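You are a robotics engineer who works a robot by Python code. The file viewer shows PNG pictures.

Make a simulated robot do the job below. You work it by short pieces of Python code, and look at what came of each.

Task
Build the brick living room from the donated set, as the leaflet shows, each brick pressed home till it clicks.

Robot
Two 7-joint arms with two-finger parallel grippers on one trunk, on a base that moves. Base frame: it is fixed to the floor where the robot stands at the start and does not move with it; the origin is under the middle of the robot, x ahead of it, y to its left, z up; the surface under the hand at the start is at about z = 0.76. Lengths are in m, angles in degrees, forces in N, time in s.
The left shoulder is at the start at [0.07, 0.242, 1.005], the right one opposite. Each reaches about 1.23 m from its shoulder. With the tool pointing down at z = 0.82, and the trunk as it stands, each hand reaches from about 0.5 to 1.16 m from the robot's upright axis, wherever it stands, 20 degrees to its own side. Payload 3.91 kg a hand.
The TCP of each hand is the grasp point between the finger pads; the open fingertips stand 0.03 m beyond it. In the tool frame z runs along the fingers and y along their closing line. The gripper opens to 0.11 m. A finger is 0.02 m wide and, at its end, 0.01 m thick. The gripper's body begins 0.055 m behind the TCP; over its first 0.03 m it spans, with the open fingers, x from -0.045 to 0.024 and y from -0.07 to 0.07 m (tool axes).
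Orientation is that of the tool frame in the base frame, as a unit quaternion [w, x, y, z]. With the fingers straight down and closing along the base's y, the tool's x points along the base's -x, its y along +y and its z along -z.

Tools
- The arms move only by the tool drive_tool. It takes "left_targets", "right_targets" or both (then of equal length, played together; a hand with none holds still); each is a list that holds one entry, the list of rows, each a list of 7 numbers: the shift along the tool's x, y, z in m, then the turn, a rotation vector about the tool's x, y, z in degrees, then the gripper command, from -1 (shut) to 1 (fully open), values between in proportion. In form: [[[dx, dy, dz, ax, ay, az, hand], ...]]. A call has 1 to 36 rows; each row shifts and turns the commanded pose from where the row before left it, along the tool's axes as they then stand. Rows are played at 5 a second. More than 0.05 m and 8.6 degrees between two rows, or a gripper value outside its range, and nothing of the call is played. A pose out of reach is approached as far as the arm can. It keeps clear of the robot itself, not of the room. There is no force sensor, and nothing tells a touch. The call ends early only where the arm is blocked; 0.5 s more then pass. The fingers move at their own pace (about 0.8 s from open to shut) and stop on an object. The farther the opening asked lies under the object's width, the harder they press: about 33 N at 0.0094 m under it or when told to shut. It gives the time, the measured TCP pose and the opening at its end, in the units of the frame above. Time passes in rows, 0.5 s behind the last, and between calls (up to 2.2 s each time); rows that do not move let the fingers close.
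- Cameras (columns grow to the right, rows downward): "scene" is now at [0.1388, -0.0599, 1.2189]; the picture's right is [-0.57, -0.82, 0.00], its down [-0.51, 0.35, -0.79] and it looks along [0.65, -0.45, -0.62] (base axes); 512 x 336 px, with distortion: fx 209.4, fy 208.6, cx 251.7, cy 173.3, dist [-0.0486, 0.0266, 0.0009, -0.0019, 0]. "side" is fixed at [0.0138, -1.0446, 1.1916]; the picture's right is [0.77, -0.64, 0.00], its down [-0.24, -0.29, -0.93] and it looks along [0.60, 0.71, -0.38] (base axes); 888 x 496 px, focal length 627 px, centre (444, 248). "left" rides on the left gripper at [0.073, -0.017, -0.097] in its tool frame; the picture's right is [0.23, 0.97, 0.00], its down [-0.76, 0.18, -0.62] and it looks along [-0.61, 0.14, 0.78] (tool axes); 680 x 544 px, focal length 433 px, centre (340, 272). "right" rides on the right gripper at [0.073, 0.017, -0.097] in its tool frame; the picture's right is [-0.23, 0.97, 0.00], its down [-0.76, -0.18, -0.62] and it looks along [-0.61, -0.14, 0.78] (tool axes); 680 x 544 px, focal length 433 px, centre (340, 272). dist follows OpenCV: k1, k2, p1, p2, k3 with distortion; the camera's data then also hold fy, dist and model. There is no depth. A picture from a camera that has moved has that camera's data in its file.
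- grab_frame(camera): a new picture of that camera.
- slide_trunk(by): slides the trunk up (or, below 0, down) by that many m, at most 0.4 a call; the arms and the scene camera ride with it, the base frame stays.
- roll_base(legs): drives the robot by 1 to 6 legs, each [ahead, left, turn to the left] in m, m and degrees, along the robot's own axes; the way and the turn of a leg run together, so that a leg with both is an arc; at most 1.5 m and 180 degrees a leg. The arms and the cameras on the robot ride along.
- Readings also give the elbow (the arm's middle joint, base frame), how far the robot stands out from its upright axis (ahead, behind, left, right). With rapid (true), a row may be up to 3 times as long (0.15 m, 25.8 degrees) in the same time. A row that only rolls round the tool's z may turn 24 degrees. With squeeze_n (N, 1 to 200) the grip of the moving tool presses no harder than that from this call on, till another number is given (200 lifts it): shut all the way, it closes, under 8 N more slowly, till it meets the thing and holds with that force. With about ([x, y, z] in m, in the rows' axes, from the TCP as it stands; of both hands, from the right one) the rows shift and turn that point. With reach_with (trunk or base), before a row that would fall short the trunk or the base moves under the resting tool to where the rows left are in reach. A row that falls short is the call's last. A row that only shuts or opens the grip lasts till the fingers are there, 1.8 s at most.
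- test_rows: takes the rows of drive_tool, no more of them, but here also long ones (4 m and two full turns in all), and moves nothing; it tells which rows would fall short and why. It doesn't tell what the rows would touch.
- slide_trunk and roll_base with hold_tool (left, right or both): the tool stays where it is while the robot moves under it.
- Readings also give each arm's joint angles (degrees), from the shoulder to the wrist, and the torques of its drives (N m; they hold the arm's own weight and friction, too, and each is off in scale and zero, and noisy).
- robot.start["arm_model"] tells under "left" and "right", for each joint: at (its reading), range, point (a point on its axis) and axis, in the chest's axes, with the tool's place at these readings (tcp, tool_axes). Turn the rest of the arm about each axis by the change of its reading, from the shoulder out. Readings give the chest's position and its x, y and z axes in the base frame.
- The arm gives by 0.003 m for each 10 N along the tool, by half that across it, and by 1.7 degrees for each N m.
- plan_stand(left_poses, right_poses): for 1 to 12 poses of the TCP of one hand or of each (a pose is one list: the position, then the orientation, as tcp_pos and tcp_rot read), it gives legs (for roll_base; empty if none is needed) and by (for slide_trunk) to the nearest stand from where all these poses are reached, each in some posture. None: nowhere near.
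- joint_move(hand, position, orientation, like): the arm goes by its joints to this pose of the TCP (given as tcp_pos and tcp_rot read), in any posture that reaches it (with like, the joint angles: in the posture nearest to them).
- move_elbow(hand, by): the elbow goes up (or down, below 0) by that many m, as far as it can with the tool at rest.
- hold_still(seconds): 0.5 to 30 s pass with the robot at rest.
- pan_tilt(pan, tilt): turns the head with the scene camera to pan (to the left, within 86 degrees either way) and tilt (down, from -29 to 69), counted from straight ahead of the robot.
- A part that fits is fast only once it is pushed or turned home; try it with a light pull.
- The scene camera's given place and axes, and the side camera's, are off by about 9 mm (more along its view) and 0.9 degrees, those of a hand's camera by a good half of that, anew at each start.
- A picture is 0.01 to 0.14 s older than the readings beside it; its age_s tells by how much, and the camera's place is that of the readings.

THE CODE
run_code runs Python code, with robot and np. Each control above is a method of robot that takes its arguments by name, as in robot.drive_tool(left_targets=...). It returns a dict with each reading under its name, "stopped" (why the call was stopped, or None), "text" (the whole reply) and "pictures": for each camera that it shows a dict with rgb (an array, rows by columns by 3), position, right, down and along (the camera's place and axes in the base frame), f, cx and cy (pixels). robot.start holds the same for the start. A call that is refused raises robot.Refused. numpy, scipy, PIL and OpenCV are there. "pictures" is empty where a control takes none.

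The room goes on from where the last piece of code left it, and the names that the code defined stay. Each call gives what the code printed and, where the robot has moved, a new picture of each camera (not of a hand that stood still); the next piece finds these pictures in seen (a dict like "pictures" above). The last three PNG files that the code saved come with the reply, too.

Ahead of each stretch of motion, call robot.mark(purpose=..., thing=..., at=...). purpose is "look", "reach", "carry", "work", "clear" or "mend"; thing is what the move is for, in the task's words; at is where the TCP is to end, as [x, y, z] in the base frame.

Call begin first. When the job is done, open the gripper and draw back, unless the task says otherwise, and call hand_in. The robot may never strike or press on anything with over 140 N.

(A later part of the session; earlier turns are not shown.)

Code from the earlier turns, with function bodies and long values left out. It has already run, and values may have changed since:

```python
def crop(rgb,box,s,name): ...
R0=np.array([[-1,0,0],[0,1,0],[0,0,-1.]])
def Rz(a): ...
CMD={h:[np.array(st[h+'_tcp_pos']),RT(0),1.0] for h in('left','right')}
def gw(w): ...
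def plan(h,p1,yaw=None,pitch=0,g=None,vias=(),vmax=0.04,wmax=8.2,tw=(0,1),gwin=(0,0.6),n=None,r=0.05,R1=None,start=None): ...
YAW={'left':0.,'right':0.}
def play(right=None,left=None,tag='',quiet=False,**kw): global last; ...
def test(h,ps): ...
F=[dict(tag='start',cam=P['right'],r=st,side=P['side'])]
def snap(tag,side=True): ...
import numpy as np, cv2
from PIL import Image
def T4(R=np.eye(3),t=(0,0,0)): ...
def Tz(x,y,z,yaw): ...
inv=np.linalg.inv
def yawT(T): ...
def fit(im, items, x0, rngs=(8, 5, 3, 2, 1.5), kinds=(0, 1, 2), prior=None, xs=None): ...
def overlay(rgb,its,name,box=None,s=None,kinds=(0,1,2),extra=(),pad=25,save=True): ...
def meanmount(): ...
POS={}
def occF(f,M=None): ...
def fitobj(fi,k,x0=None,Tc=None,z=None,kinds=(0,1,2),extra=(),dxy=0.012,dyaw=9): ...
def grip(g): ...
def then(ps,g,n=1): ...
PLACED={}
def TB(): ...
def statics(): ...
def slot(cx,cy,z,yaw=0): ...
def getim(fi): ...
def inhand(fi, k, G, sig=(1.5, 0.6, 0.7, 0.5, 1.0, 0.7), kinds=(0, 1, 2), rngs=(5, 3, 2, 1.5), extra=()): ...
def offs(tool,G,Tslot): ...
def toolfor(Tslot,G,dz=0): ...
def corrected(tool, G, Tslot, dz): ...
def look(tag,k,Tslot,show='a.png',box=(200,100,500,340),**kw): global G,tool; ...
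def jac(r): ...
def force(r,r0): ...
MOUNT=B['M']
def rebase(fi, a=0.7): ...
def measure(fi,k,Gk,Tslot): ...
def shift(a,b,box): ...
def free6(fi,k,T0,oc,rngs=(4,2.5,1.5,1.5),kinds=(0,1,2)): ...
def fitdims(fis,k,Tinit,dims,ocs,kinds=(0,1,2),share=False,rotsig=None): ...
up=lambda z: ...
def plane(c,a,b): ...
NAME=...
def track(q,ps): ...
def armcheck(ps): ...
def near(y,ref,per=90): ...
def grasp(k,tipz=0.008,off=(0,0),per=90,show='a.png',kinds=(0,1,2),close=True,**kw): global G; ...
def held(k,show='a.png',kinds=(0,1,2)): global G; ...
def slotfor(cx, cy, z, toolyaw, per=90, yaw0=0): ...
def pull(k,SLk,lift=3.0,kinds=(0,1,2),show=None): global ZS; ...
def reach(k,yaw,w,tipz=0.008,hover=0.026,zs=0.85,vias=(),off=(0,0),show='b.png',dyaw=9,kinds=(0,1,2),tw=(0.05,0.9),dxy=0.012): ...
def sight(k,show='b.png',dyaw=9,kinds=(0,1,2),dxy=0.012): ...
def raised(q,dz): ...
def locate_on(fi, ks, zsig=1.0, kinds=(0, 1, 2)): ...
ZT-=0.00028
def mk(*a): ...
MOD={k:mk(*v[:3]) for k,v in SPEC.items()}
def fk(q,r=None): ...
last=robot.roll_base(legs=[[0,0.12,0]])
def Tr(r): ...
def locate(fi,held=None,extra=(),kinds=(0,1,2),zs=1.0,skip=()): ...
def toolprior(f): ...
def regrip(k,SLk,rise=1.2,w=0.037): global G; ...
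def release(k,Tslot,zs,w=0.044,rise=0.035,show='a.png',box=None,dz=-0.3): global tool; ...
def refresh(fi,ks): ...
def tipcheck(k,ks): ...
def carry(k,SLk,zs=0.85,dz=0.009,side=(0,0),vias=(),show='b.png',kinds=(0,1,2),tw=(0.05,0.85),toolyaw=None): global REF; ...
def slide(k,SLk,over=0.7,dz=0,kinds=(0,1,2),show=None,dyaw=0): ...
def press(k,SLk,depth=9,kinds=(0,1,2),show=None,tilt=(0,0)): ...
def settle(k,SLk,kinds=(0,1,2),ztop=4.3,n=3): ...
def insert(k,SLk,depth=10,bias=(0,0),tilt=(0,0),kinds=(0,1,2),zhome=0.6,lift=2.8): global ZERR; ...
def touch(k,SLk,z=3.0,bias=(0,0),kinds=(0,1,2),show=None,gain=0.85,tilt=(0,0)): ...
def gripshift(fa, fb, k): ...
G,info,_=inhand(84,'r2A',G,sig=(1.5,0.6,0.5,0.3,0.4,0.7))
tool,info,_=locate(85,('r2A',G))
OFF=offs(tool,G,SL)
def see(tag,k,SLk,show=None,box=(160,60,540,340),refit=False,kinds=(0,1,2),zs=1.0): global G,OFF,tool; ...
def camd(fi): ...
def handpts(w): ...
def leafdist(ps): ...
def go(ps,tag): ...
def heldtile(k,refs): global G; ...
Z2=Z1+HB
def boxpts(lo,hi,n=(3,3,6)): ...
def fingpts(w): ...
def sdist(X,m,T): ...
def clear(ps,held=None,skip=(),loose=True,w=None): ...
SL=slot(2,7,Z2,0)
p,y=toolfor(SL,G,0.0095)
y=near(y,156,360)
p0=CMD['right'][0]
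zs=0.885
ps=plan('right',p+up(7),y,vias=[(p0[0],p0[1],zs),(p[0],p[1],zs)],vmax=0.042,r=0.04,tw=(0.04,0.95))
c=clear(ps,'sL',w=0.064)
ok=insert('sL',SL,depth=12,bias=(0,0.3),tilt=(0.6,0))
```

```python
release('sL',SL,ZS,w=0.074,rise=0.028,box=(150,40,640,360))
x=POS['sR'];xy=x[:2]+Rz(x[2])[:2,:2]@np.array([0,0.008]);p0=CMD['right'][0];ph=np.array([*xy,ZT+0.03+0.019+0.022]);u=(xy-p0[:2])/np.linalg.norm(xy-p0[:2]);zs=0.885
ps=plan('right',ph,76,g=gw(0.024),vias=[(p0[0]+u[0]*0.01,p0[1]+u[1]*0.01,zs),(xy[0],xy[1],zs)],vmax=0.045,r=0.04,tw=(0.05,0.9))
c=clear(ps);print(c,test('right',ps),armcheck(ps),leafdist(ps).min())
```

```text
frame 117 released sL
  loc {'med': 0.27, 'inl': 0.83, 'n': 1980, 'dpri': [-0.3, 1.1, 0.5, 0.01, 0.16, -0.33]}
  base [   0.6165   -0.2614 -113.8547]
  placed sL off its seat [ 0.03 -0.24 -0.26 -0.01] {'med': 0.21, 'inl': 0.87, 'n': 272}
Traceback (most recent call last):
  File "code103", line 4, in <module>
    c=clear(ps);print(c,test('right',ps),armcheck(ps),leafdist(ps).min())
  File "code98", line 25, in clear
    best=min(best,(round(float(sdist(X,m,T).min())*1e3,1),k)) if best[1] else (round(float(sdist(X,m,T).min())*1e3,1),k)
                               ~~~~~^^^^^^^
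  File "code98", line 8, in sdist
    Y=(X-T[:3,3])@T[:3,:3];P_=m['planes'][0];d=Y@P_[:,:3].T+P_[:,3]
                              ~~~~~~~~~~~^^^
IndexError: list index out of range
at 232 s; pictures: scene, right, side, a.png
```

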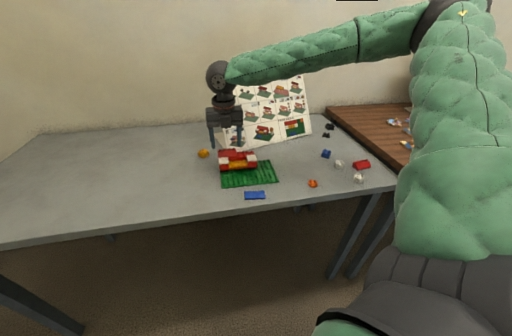

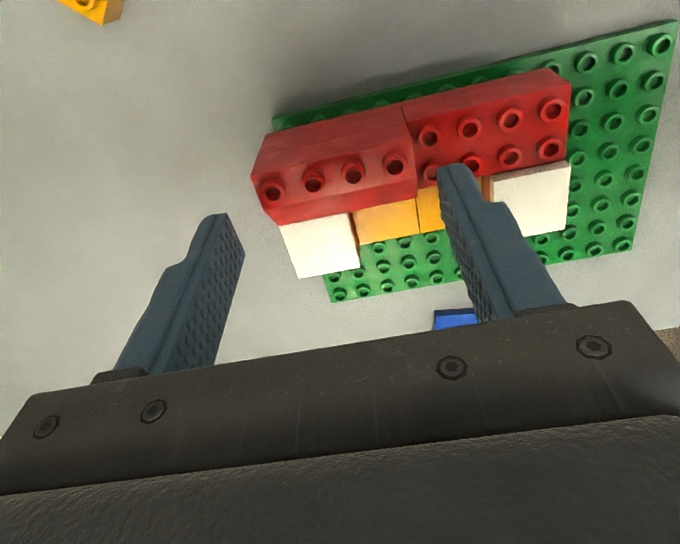

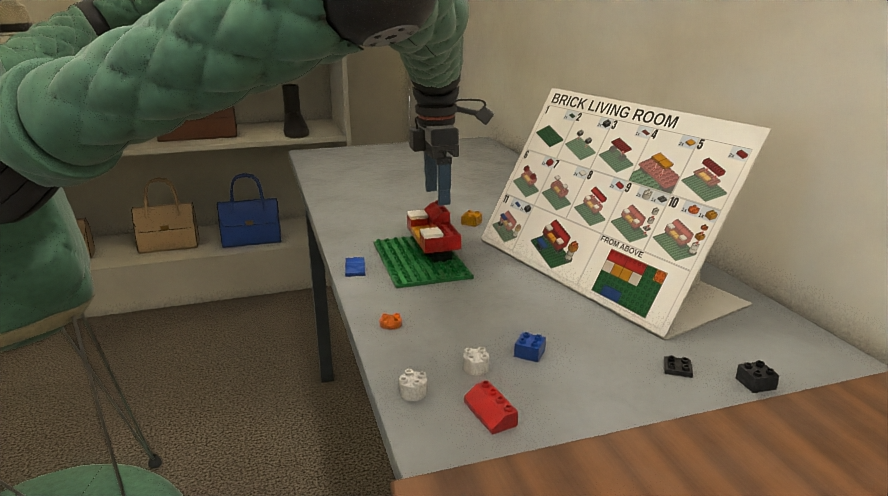

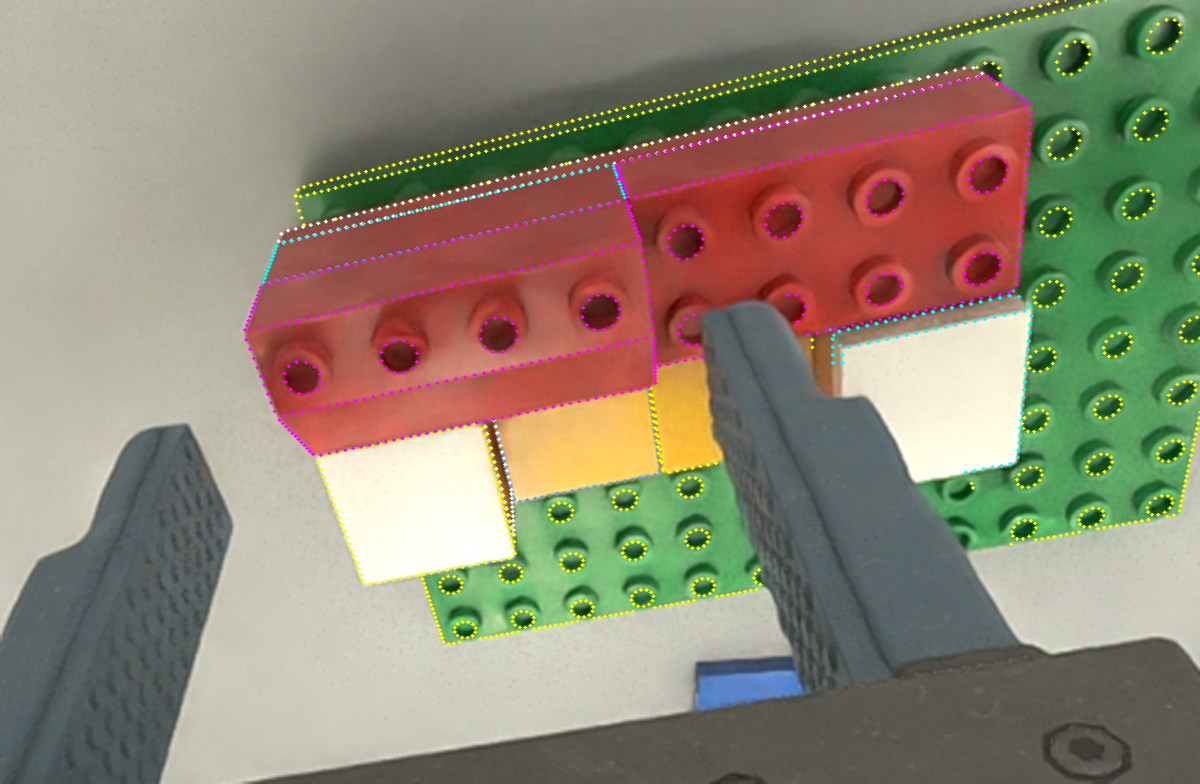

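```python
def sdist(X,m,T):
    Y=(X-T[:3,3])@T[:3,:3];out=np.full(len(X),1.0)
    for P_ in m['planes']:
        d=Y@P_[:,:3].T+P_[:,3]
        out=np.minimum(out,np.where(d.max(1)>0,np.maximum(d.max(1),np.linalg.norm(np.maximum(d[:,:6],0),axis=1) if len(P_)<=7 else 0),d.max(1)))
    for c in m['cyl']:
        r=np.hypot(Y[:,0]-c[0],Y[:,1]-c[1])-c[4];z=np.maximum(Y[:,2]-c[3],c[2]-Y[:,2]);out=np.minimum(out,np.where((r>0)&(z>0),np.hypot(r,z),np.maximum(r,z)))
    return out
print(MOD['oA']['cyl'],MOD['or']['cyl'],MOD['or']['kind'])
c=clear(ps);print(c,test('right',ps),armcheck(ps),leafdist(ps).min())
def seatfit(fis,k):
    # offset of a placed brick from its seat, from several views
    data=[]
    for i in fis:
        t,_,_=locate(i,skip=(k,));t0,_,its=locate(i);m,T,oc=its[1+list(PLACED).index(k)];data.append((i,t,m,oc))
        x,inf=fit(getim(i),lambda v,_:[(m,inv(t@MOUNT)@TB()@PLACED[k]@Tz(v[0]*1e-3,v[1]*1e-3,v[2]*1e-3,v[3]),oc)],np.zeros(4),rngs=(3,2,1.5),prior=lambda v:(v/[0.3,0.3,6,1]).repeat(9),xs=[1]*4)
        print(k,i,np.round(x,2),inf)
for k in('wA','wB'):seatfit([117],k)
```

```text
[[ 0.      0.      0.      0.0192  0.0157]
 [-0.008  -0.008   0.0192  0.0235  0.0046]
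 [-0.008   0.008   0.0192  0.0235  0.0046]
 [ 0.008  -0.008   0.0192  0.0235  0.0046]
 [ 0.008   0.008   0.0192  0.0235  0.0046]] [[ 0.      0.      0.      0.0064  0.0157]
 [-0.008  -0.008   0.0064  0.0107  0.0046]
 [-0.008   0.008   0.0064  0.0107  0.0046]
 [ 0.008  -0.008   0.0064  0.0107  0.0046]
 [ 0.008   0.008   0.0064  0.0107  0.0046]] rplate
[(14.9, 'sL'), (16.8, 'sL'), (19.8, 'sL'), (20.9, 'sL'), (32.3, 'sL'), (38.1, 'wB'), (59.2, 'wB'), (89.8, 'base'), (108.1, 'or'), (85.0, 'oA'), (72.2, 'oA'), (72.0, 'oA'), (72.0, 'oA'), (60.5, 'sR'), (38.0, 'sR'), (23.6, 'sR'), (18.9, 'sR')] every row is in reach (np.float64(0.16071524194856454), array([ -45.8219,   66.0961,   62.4202,  113.9106,   80.3047, -109.5054,  -73.4441]), array([-0.0514, -0.6275,  0.8594])) 0.06960202001883685
wA 117 [ 0.03  0.04 -0.01 -0.08] {'med': 0.27, 'inl': 0.86, 'n': 95}
wB 117 [ 0.02 -0.01 -0.03 -0.06] {'med': 0.24, 'inl': 0.99, 'n': 73}
at 232 s; pictures: scene, side
```

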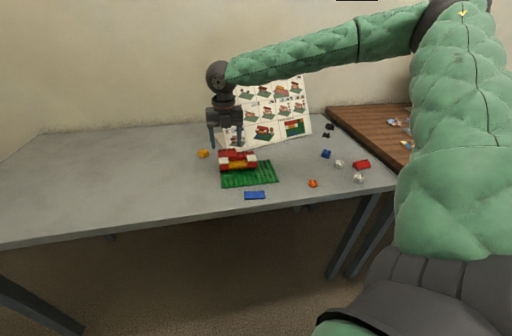

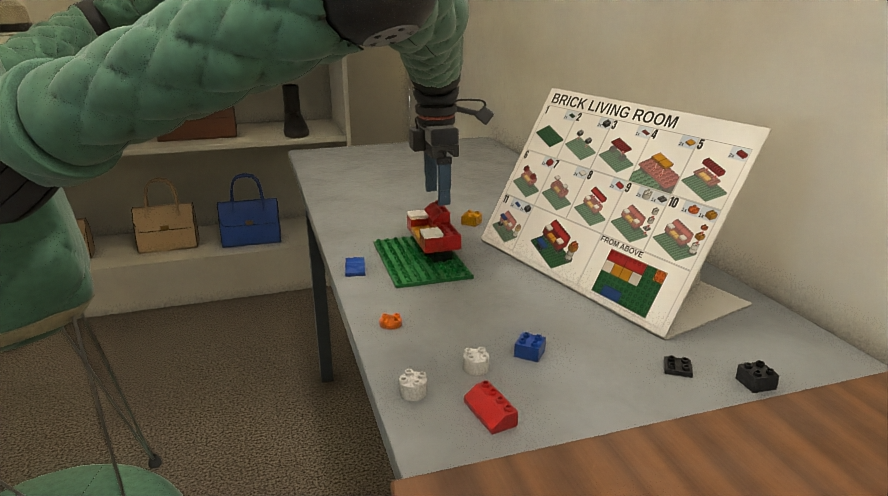

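```python
reach('sR',76,0.024,tipz=0.019,hover=0.022,zs=0.885,off=(0,0.008))
locate_on(len(F)-1,['sR']);print(POS['sR'])
```

```text
[106] hover sR right t=236.0 pos [0.4197, -0.6432, 0.8299] err mm [-2.8 -0.3 -0.3] rot err [ 0.07 -0.09  0.03] w 0.0237 stopped None
   elbow [-0.061, -0.6313, 0.8686] pred [-0.05 -0.63  0.86] q [-48.1, 66.2, 64.6, 115.2, 81.2, -108.5, -72.6] leaflet 0.07
frame 118 hover sR
   sR [   0.4146   -0.6412 -104.379 ] moved [-0.1 -0.2 -0.4] {'med': 0.19, 'inl': 0.94, 'n': 242}
  height check [ 0.09 -0.44 -0.63] {'med': 0.19, 'inl': 0.94, 'n': 242} fingertips above table 41.19
[   0.4147   -0.6412 -104.3719]
at 236 s; pictures: scene, right, side, b.png
```

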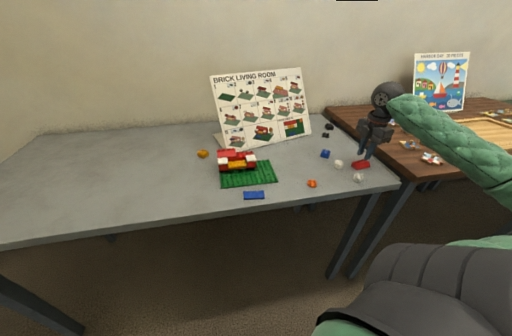

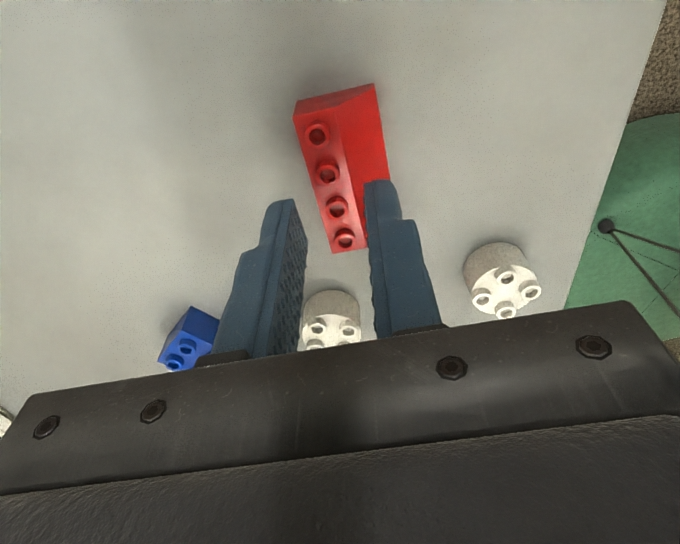

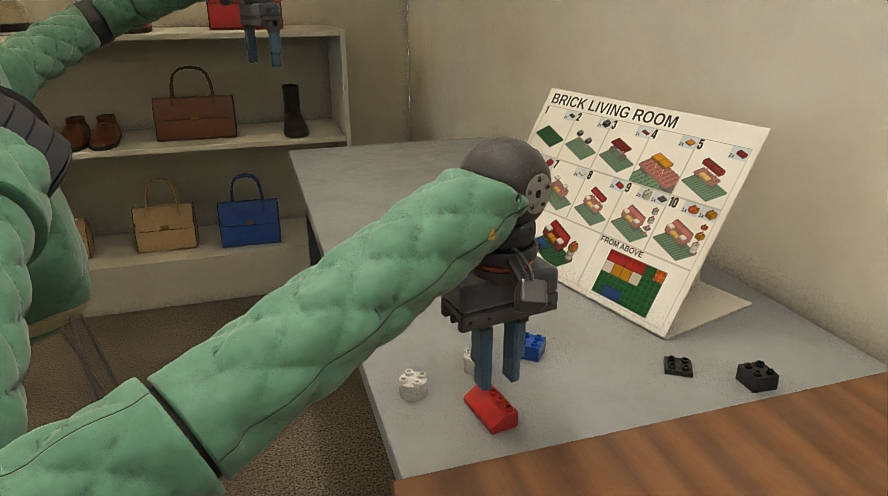

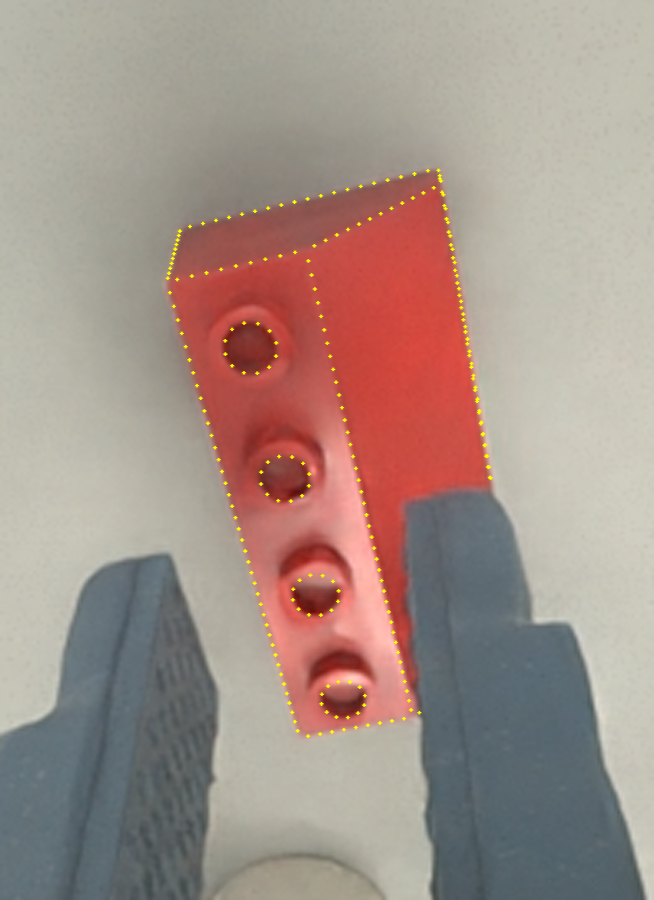

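```python
x=POS['sR'];f=F[-1];e=(f['tool'][:3,3]-CMD['right'][0])*0.6
xy=x[:2]+Rz(x[2])[:2,:2]@np.array([0,0.008]);p=np.array([*xy,ZT+0.03+0.0218])-e;y=near(x[2],YAW['right'],180)
robot.mark(purpose='reach',thing=NAME['sR'],at=(p-up(3)).tolist())
play(plan('right',p,y,g=gw(0.018),vias=[p+[0,0,0.012]],vmax=0.010,tw=(0,0.6),r=0.01),tag='down sR')
i=snap('low sR',side=False);locate_on(i,['sR']);W=Tz(*POS['sR'][:2],ZT,POS['sR'][2]);g=inv(F[i]['tool'])@W;print(np.round(g[:3,3]*1e3,2),yawT(T4(R0)@g))
overlay(F[i]['cam']['rgb'],[(MOD['sR'],inv(F[i]['tool']@MOUNT)@W,occF(F[i]))],'a.png',pad=50)
print([ (F[j]['tag'],np.round(F[j]['r']['right_gripper_width'],4)) for j in range(len(F)-3,len(F))])
```

```text
[107] down sR right t=236.8 pos [0.4201, -0.6436, 0.8113] err mm [-3.2 -0.8  0.5] rot err [ 0.16 -0.02 -0.17] w 0.018 stopped None
frame 119 low sR
  height check [ 0.07 -0.09 -0.7 ] {'med': 0.17, 'inl': 0.94, 'n': 228} fingertips above table 22.48
[-0.09  7.49 52.63] -179.90381736487655
[('released sL', np.float64(0.0743)), ('hover sR', np.float64(0.0237)), ('low sR', np.float64(0.018))]
at 237 s; pictures: scene, right, side, a.png
```

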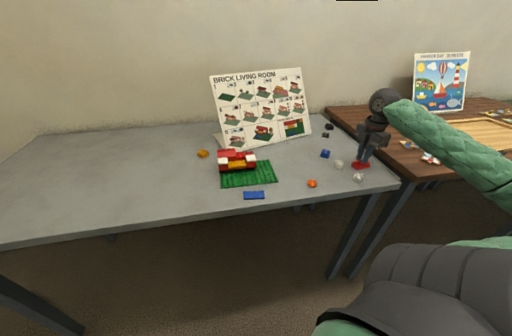

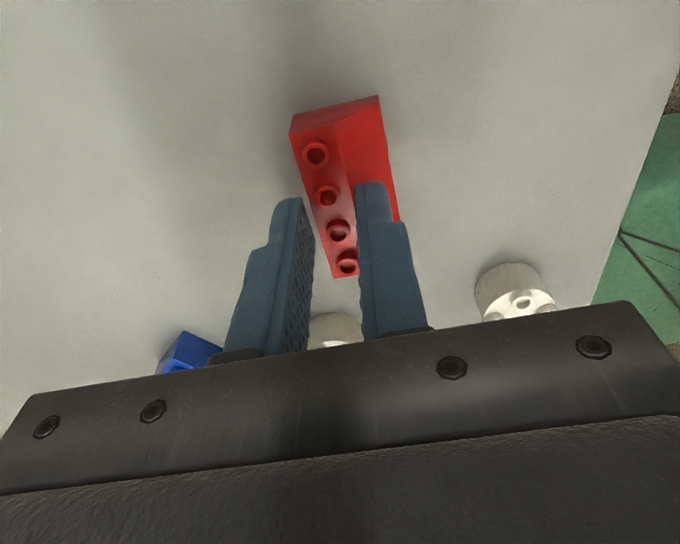

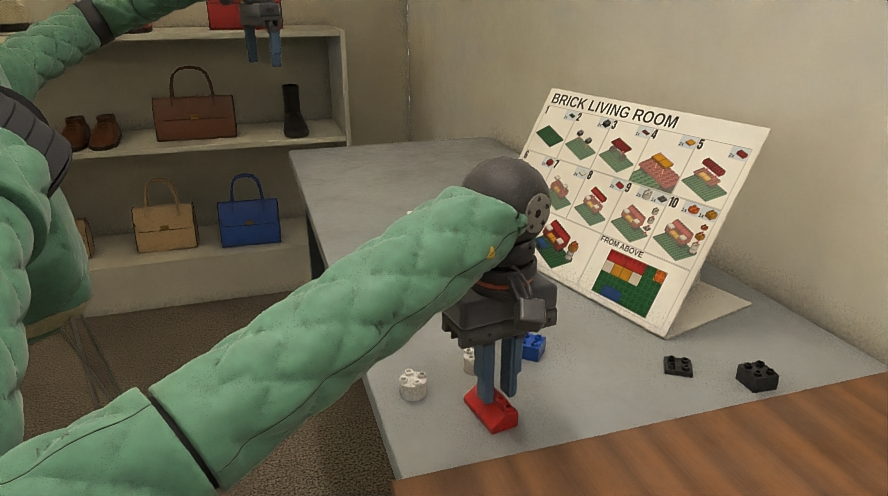

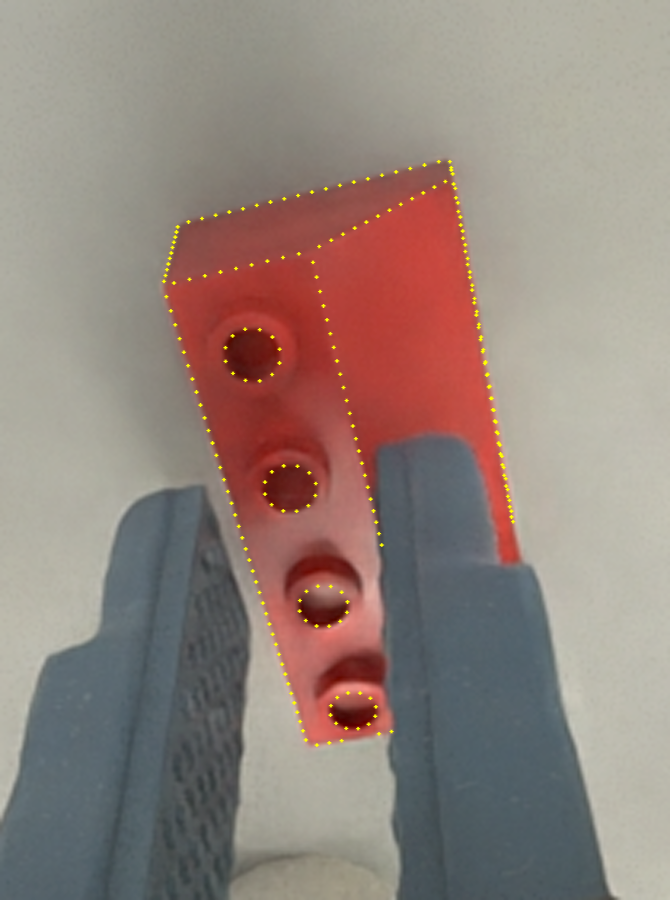

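```python
p0,R,g=CMD['right'];d=R@np.array([0,-0.0004,0]);p1=p0+d-up(4.0)
robot.mark(purpose='reach',thing=NAME['sR'],at=p1.tolist());w=gw(0.0115);REF=last
play([(p0+d*0.6-up(0.4),R,w),(p0+d-up(1.2),R,w),(p0+d-up(2.4),R,w),(p0+d-up(3.4),R,w),(p1,R,w),(p1,R,w),(p1,R,-1)],tag='grasp sR')
print(force(last,REF)[0]);held('sR')
```

```text
[108] grasp sR right t=238.8 pos [0.4216, -0.6434, 0.8093] err mm [-2.1 -0.5  2.5] rot err [ 0.18  0.14 -0.01] w 0.0088 stopped None
[-0.6555  0.0611 -4.3483]
frame 120 grasp sR
  on table [   0.4141   -0.6416 -104.3736] [ 0.32  7.99 49.75] {'med': 0.2, 'inl': 0.91, 'n': 152}
  inhand [ 0.16  7.98 50.09] rot -179.94 {'med': 0.18, 'inl': 0.93, 'n': 152, 'd': [-0.16, -0.01, 0.35, -0.06, -0.12, -0.03]}
at 239 s; pictures: scene, right, side, a.png
```

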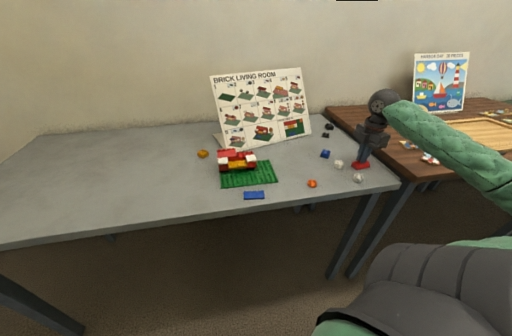

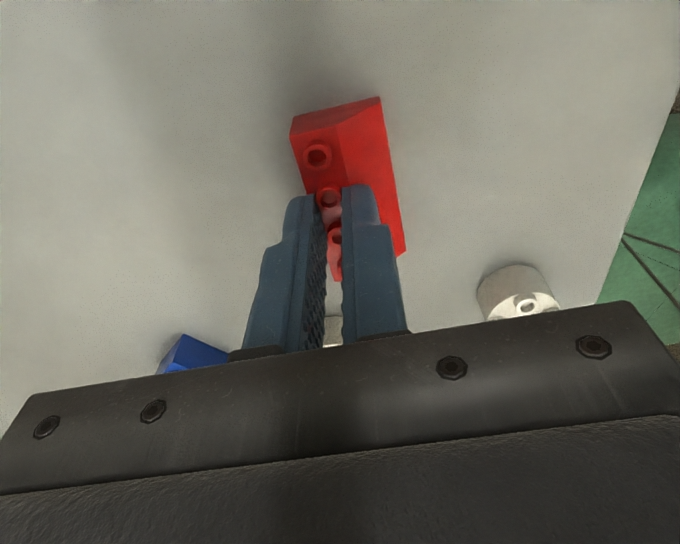

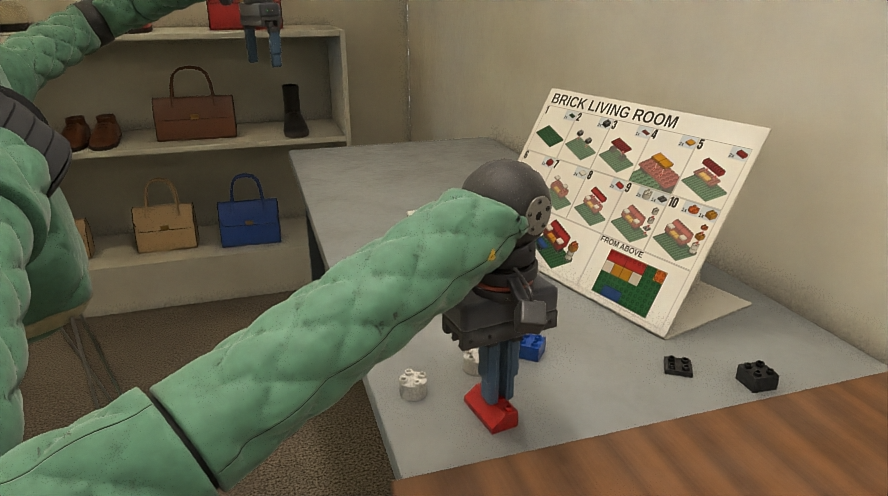

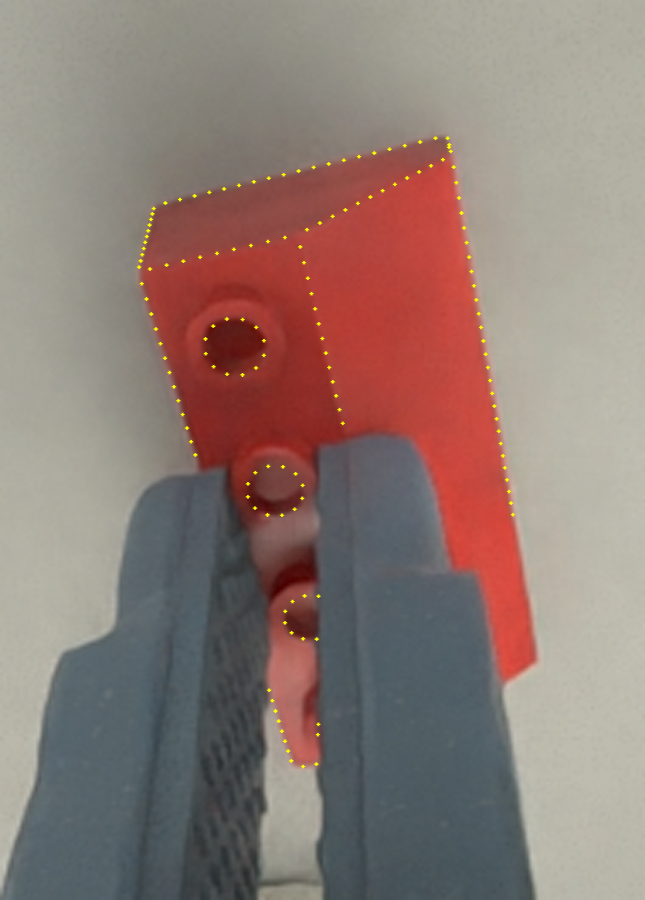

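```python
def carrycheck(k,SLk,zs=0.85,dz=0.009,side=(0,0),vias=(),tw=(0.05,0.85),toolyaw=None,w=None):
    p,y=toolfor(SLk,G,dz)
    if toolyaw is not None:y=near(y,toolyaw,360)
    p=p+TB()[:3,:3]@np.array([*side,0])*1e-3;p0=CMD['right'][0];zs=max(zs,p[2]+0.02)
    ps=plan('right',p+up(7),y,vias=[(p0[0],p0[1],zs)]+list(vias)+[(p[0],p[1],zs)],vmax=0.042,r=0.04,tw=tw)
    ps+=[(p+up(z),ps[-1][1],ps[-1][2]) for z in(4.5,2.5,1,0)]
    c=clear(ps,k,w=w or last['right_gripper_width']);print(len(ps),np.round(p,4),round(y,1),c);return c
SL=slot(6,7,Z2,0)
c=carrycheck('sR',SL,zs=0.90,dz=0.0105,side=(5,1.5))
assert min(c)[0]>3
carry('sR',SL,zs=0.90,dz=0.0105,side=(5,1.5))
```

```text
21 [ 0.6671 -0.2891  0.871 ] 66.1 [(37.1, 'oA'), (37.1, 'oA'), (37.5, 'oA'), (47.3, 'oA'), (60.5, 'oA'), (67.2, 'oA'), (67.1, 'oA'), (67.2, 'oA'), (79.0, 'oA'), (98.0, 'blue'), (83.3, 'base'), (55.3, 'wB'), (33.4, 'wB'), (32.8, 'wB'), (18.8, 'sL'), (6.4, 'sL'), (5.6, 'sL'), (5.6, 'sL'), (5.6, 'sL'), (5.5, 'wB'), (4.6, 'wB')]
[109] carry sR right t=243.5 pos [0.6652, -0.2894, 0.8718] err mm [-1.9 -0.3  0.8] rot err [ 0.35  0.09 -0.33] w 0.0088 stopped None
   elbow [0.2774, -0.6008, 1.1639] pred [ 0.28 -0.6   1.12] q [-47.1, 116.1, 44.8, 116.1, 103.5, -77.3, -22.4] leaflet 0.081
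frame 121 over slot
  G updated [ 0.2   8.62 49.94]
  over slot: right,back,up [ 5.82  0.89 11.01] tilt,yaw [-2.24  0.39 -0.21] | hand [0.04, 0.65, -0.16, -1.91, -0.01, -0.13] 0.79 | loc 0.85 1310 [0.8, -0.0, -0.1, 0.25, 0.15, -0.14] | tool-cmd [-0.1 -1.2  0.3] F [0. 0. 0.] w 0.0088
at 244 s; pictures: scene, right, side, b.png
```

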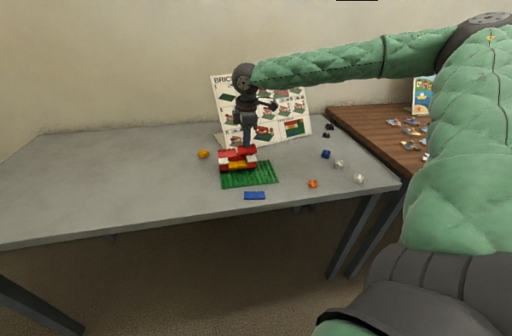

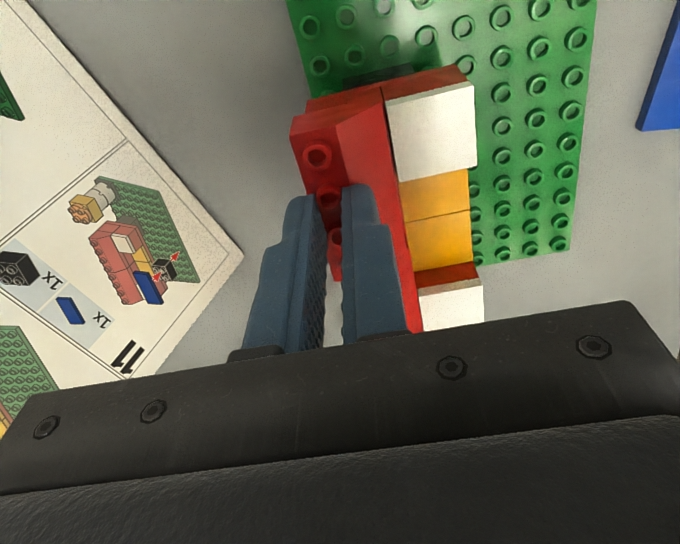

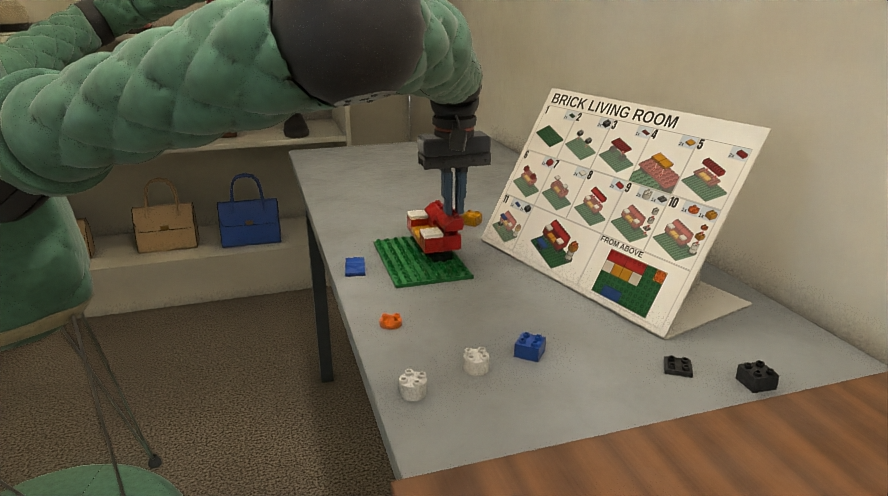

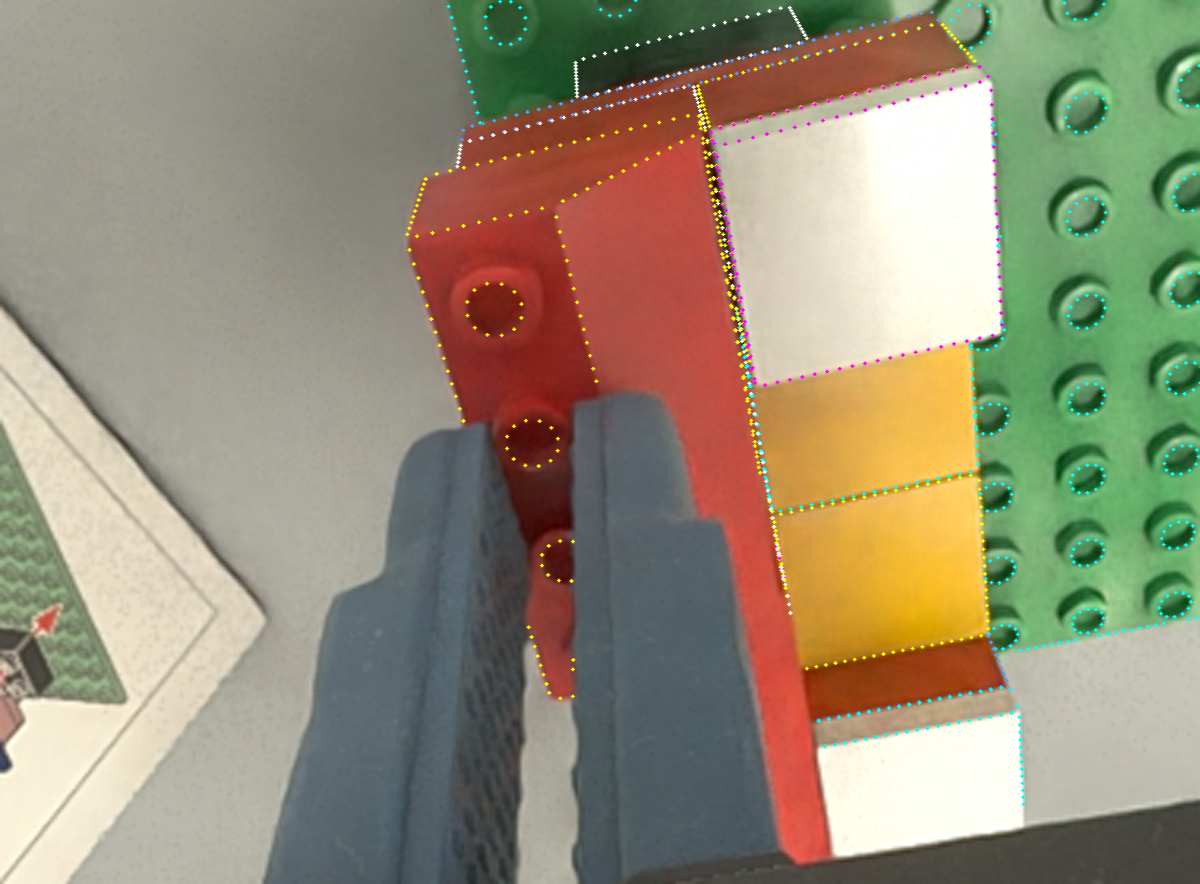

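```python
A=[cv2.resize(F[i]['cam']['rgb'][85:265,280:420],None,fx=5,fy=5,interpolation=cv2.INTER_CUBIC) for i in(120,121)]
Image.fromarray(np.hstack(A)).save('a.png')
x,info,it=fitobj(120,'sR',dxy=0.003,dyaw=2);G120,info,it=inhand(120,'sR',MOUNT@it[1],sig=(1.5,0.6,0.5,0.3,0.4,0.7))
print(np.round(G120[:3,3]*1e3,2))
B=[]
for i in(120,121):
    im=overlay(F[i]['cam']['rgb'],[it],'b%d.png'%i,box=(280,85,420,265),s=5);B.append(np.array(Image.open('b%d.png'%i)))
Image.fromarray(np.hstack(B)).save('b.png');Image.fromarray(np.hstack(A)).save('a.png')
```

```text
[ 0.16  7.98 50.09]
at 244 s; pictures: b121.png, b.png, a.png
```

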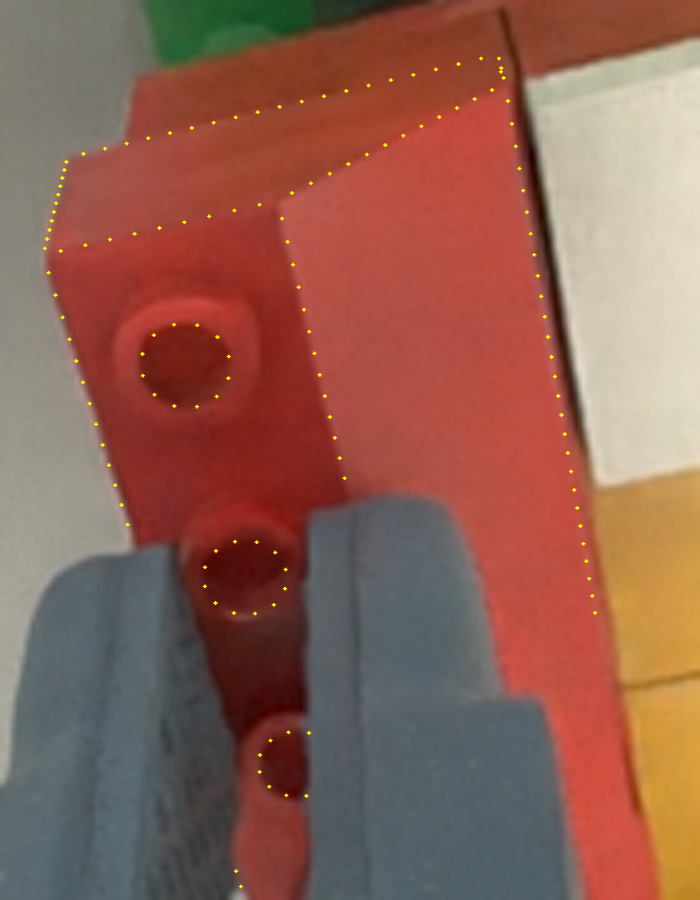

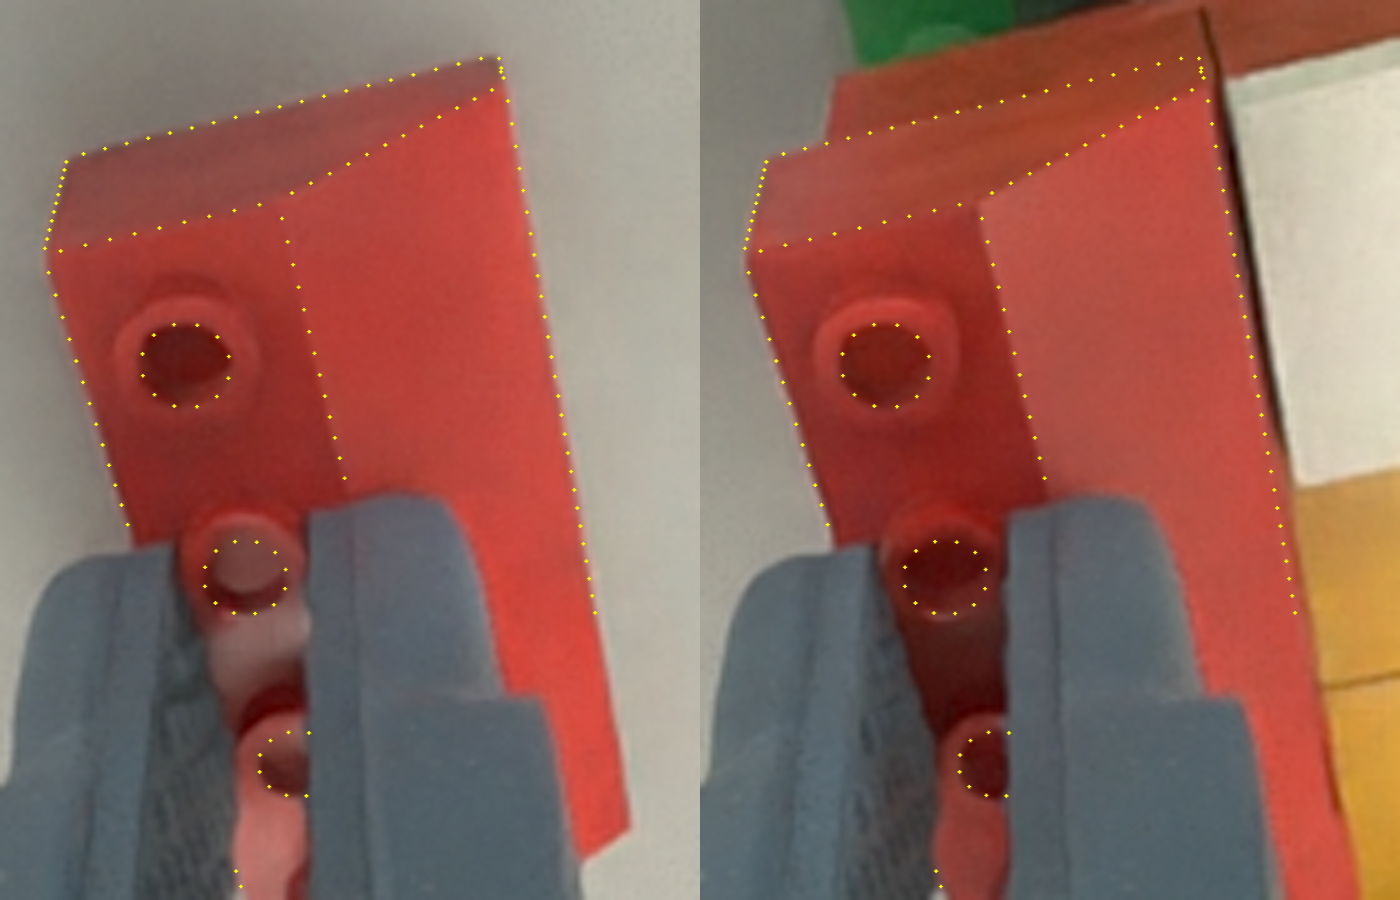

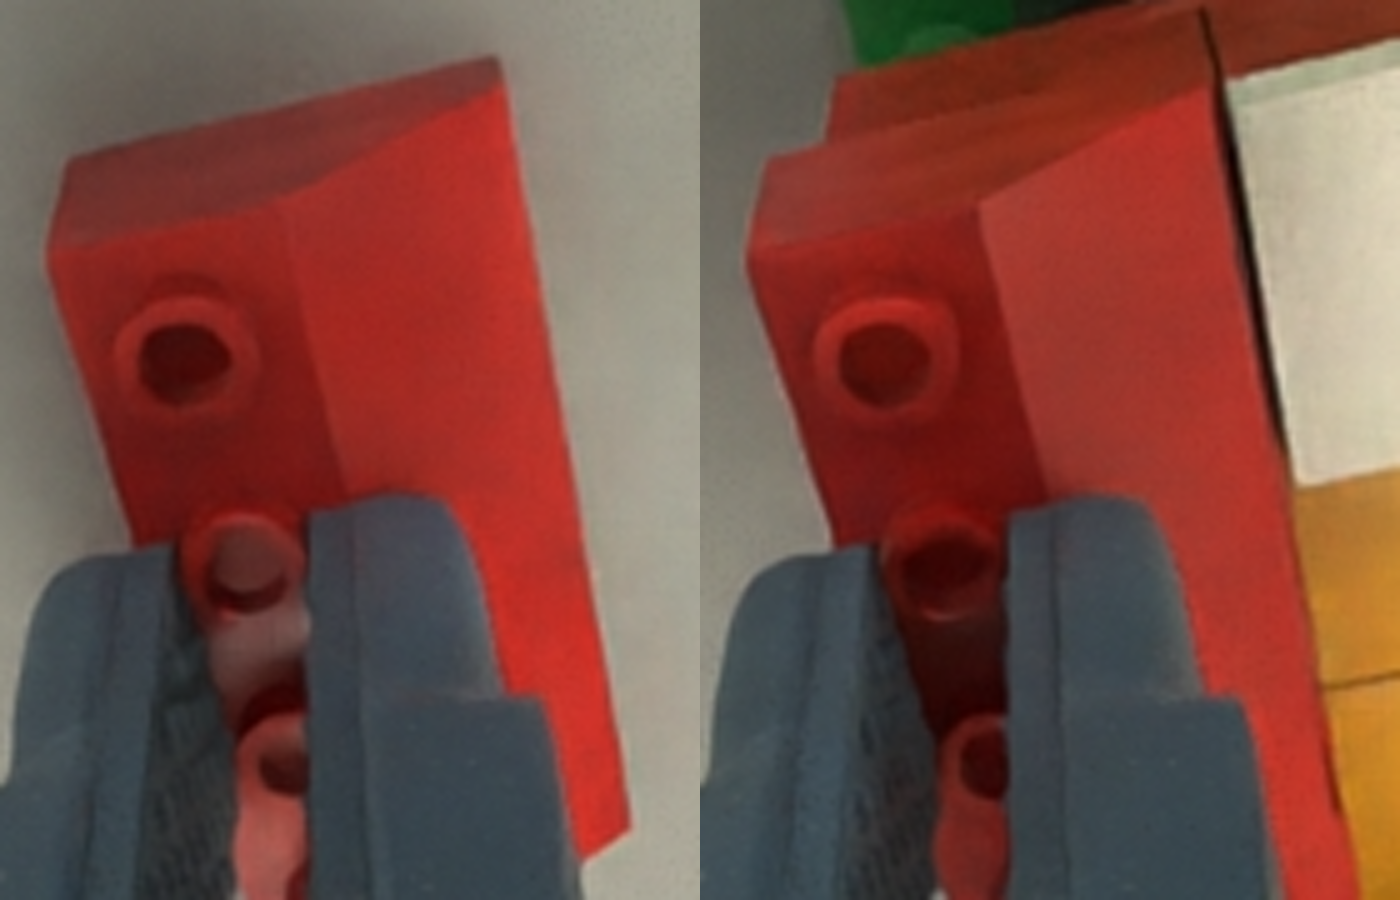

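```python
RNG=(1.5,1.5,1.2)
def see(tag,k,SLk,show=None,box=(160,60,540,340),refit=False,kinds=(0,1,2),zs=1.0,i=None):
    global tool,G,OFF
    if i is None:i=snap(tag,side=False)
    Gi,inf,it=inhand(i,k,G,sig=(1.0,0.5,0.3,0.3,0.4,0.6),kinds=kinds,rngs=RNG,extra=[(m,inv(toolprior(F[i])@MOUNT)@T) for m,T in statics()[1:]] if tag!='over slot' else ())
    if refit=='force' or np.abs(inf['d'][:3]).max()>0.6 or np.abs(inf['d'][3:]).max()>1.0:G=Gi;print('  G updated',np.round(G[:3,3]*1e3,2))
    it=(it[0],inv(MOUNT)@G,it[2])
    tool,info,its=locate(i,(k,G),zs=zs);OFF=offs(tool,G,SLk);Rs=SLk[:3,:3]
    print(f"  {tag}: right,back,up",np.round(Rs@OFF[:3],2),'tilt,yaw',np.round(Rs@OFF[3:],2),'| hand',inf['d'],inf['inl'],'| loc',info['inl'],info['n'],info['dpri'],'| tool-cmd',np.round((tool[:3,3]-CMD['right'][0])*1e3,1),'F',np.round(force(last,REF)[0],1) if REF else '','w',last['right_gripper_width'])
    if show:overlay(F[i]['cam']['rgb'],[it]+its,show,box=box)
    return OFF
G=G120.copy();see('over slot','sR',SL,i=121)
ZERR=(tool[2,3]-CMD['right'][0][2])*1e3
touch('sR',SL,z=3.0,bias=(0.1,0.3),show='a.png')
```

```text
G updated [ 0.21  8.6  49.94]
  over slot: right,back,up [ 5.83  0.91 11.01] tilt,yaw [-2.17  0.38 -0.23] | hand [0.05, 0.62, -0.16, -1.83, 0.0, -0.11] 0.81 | loc 0.85 1310 [0.5, -0.1, -0.1, 0.25, 0.15, -0.13] | tool-cmd [-0.5 -1.2  0.3] F [0. 0. 0.] w 0.0088
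frame 122 touch
  touch: right,back,up [0.42 0.69 3.98] tilt,yaw [-2.11  0.39 -0.22] | hand [-0.04, -0.02, -0.03, 0.02, -0.0, -0.03] 0.87 | loc 0.86 1296 [0.3, -0.7, -0.1, 0.28, 0.05, -0.22] | tool-cmd [-0.2 -1.4  1.3] F [ 0.6  0.1 -2. ] w 0.0088
at 245 s; pictures: scene, right, side, a.png
```

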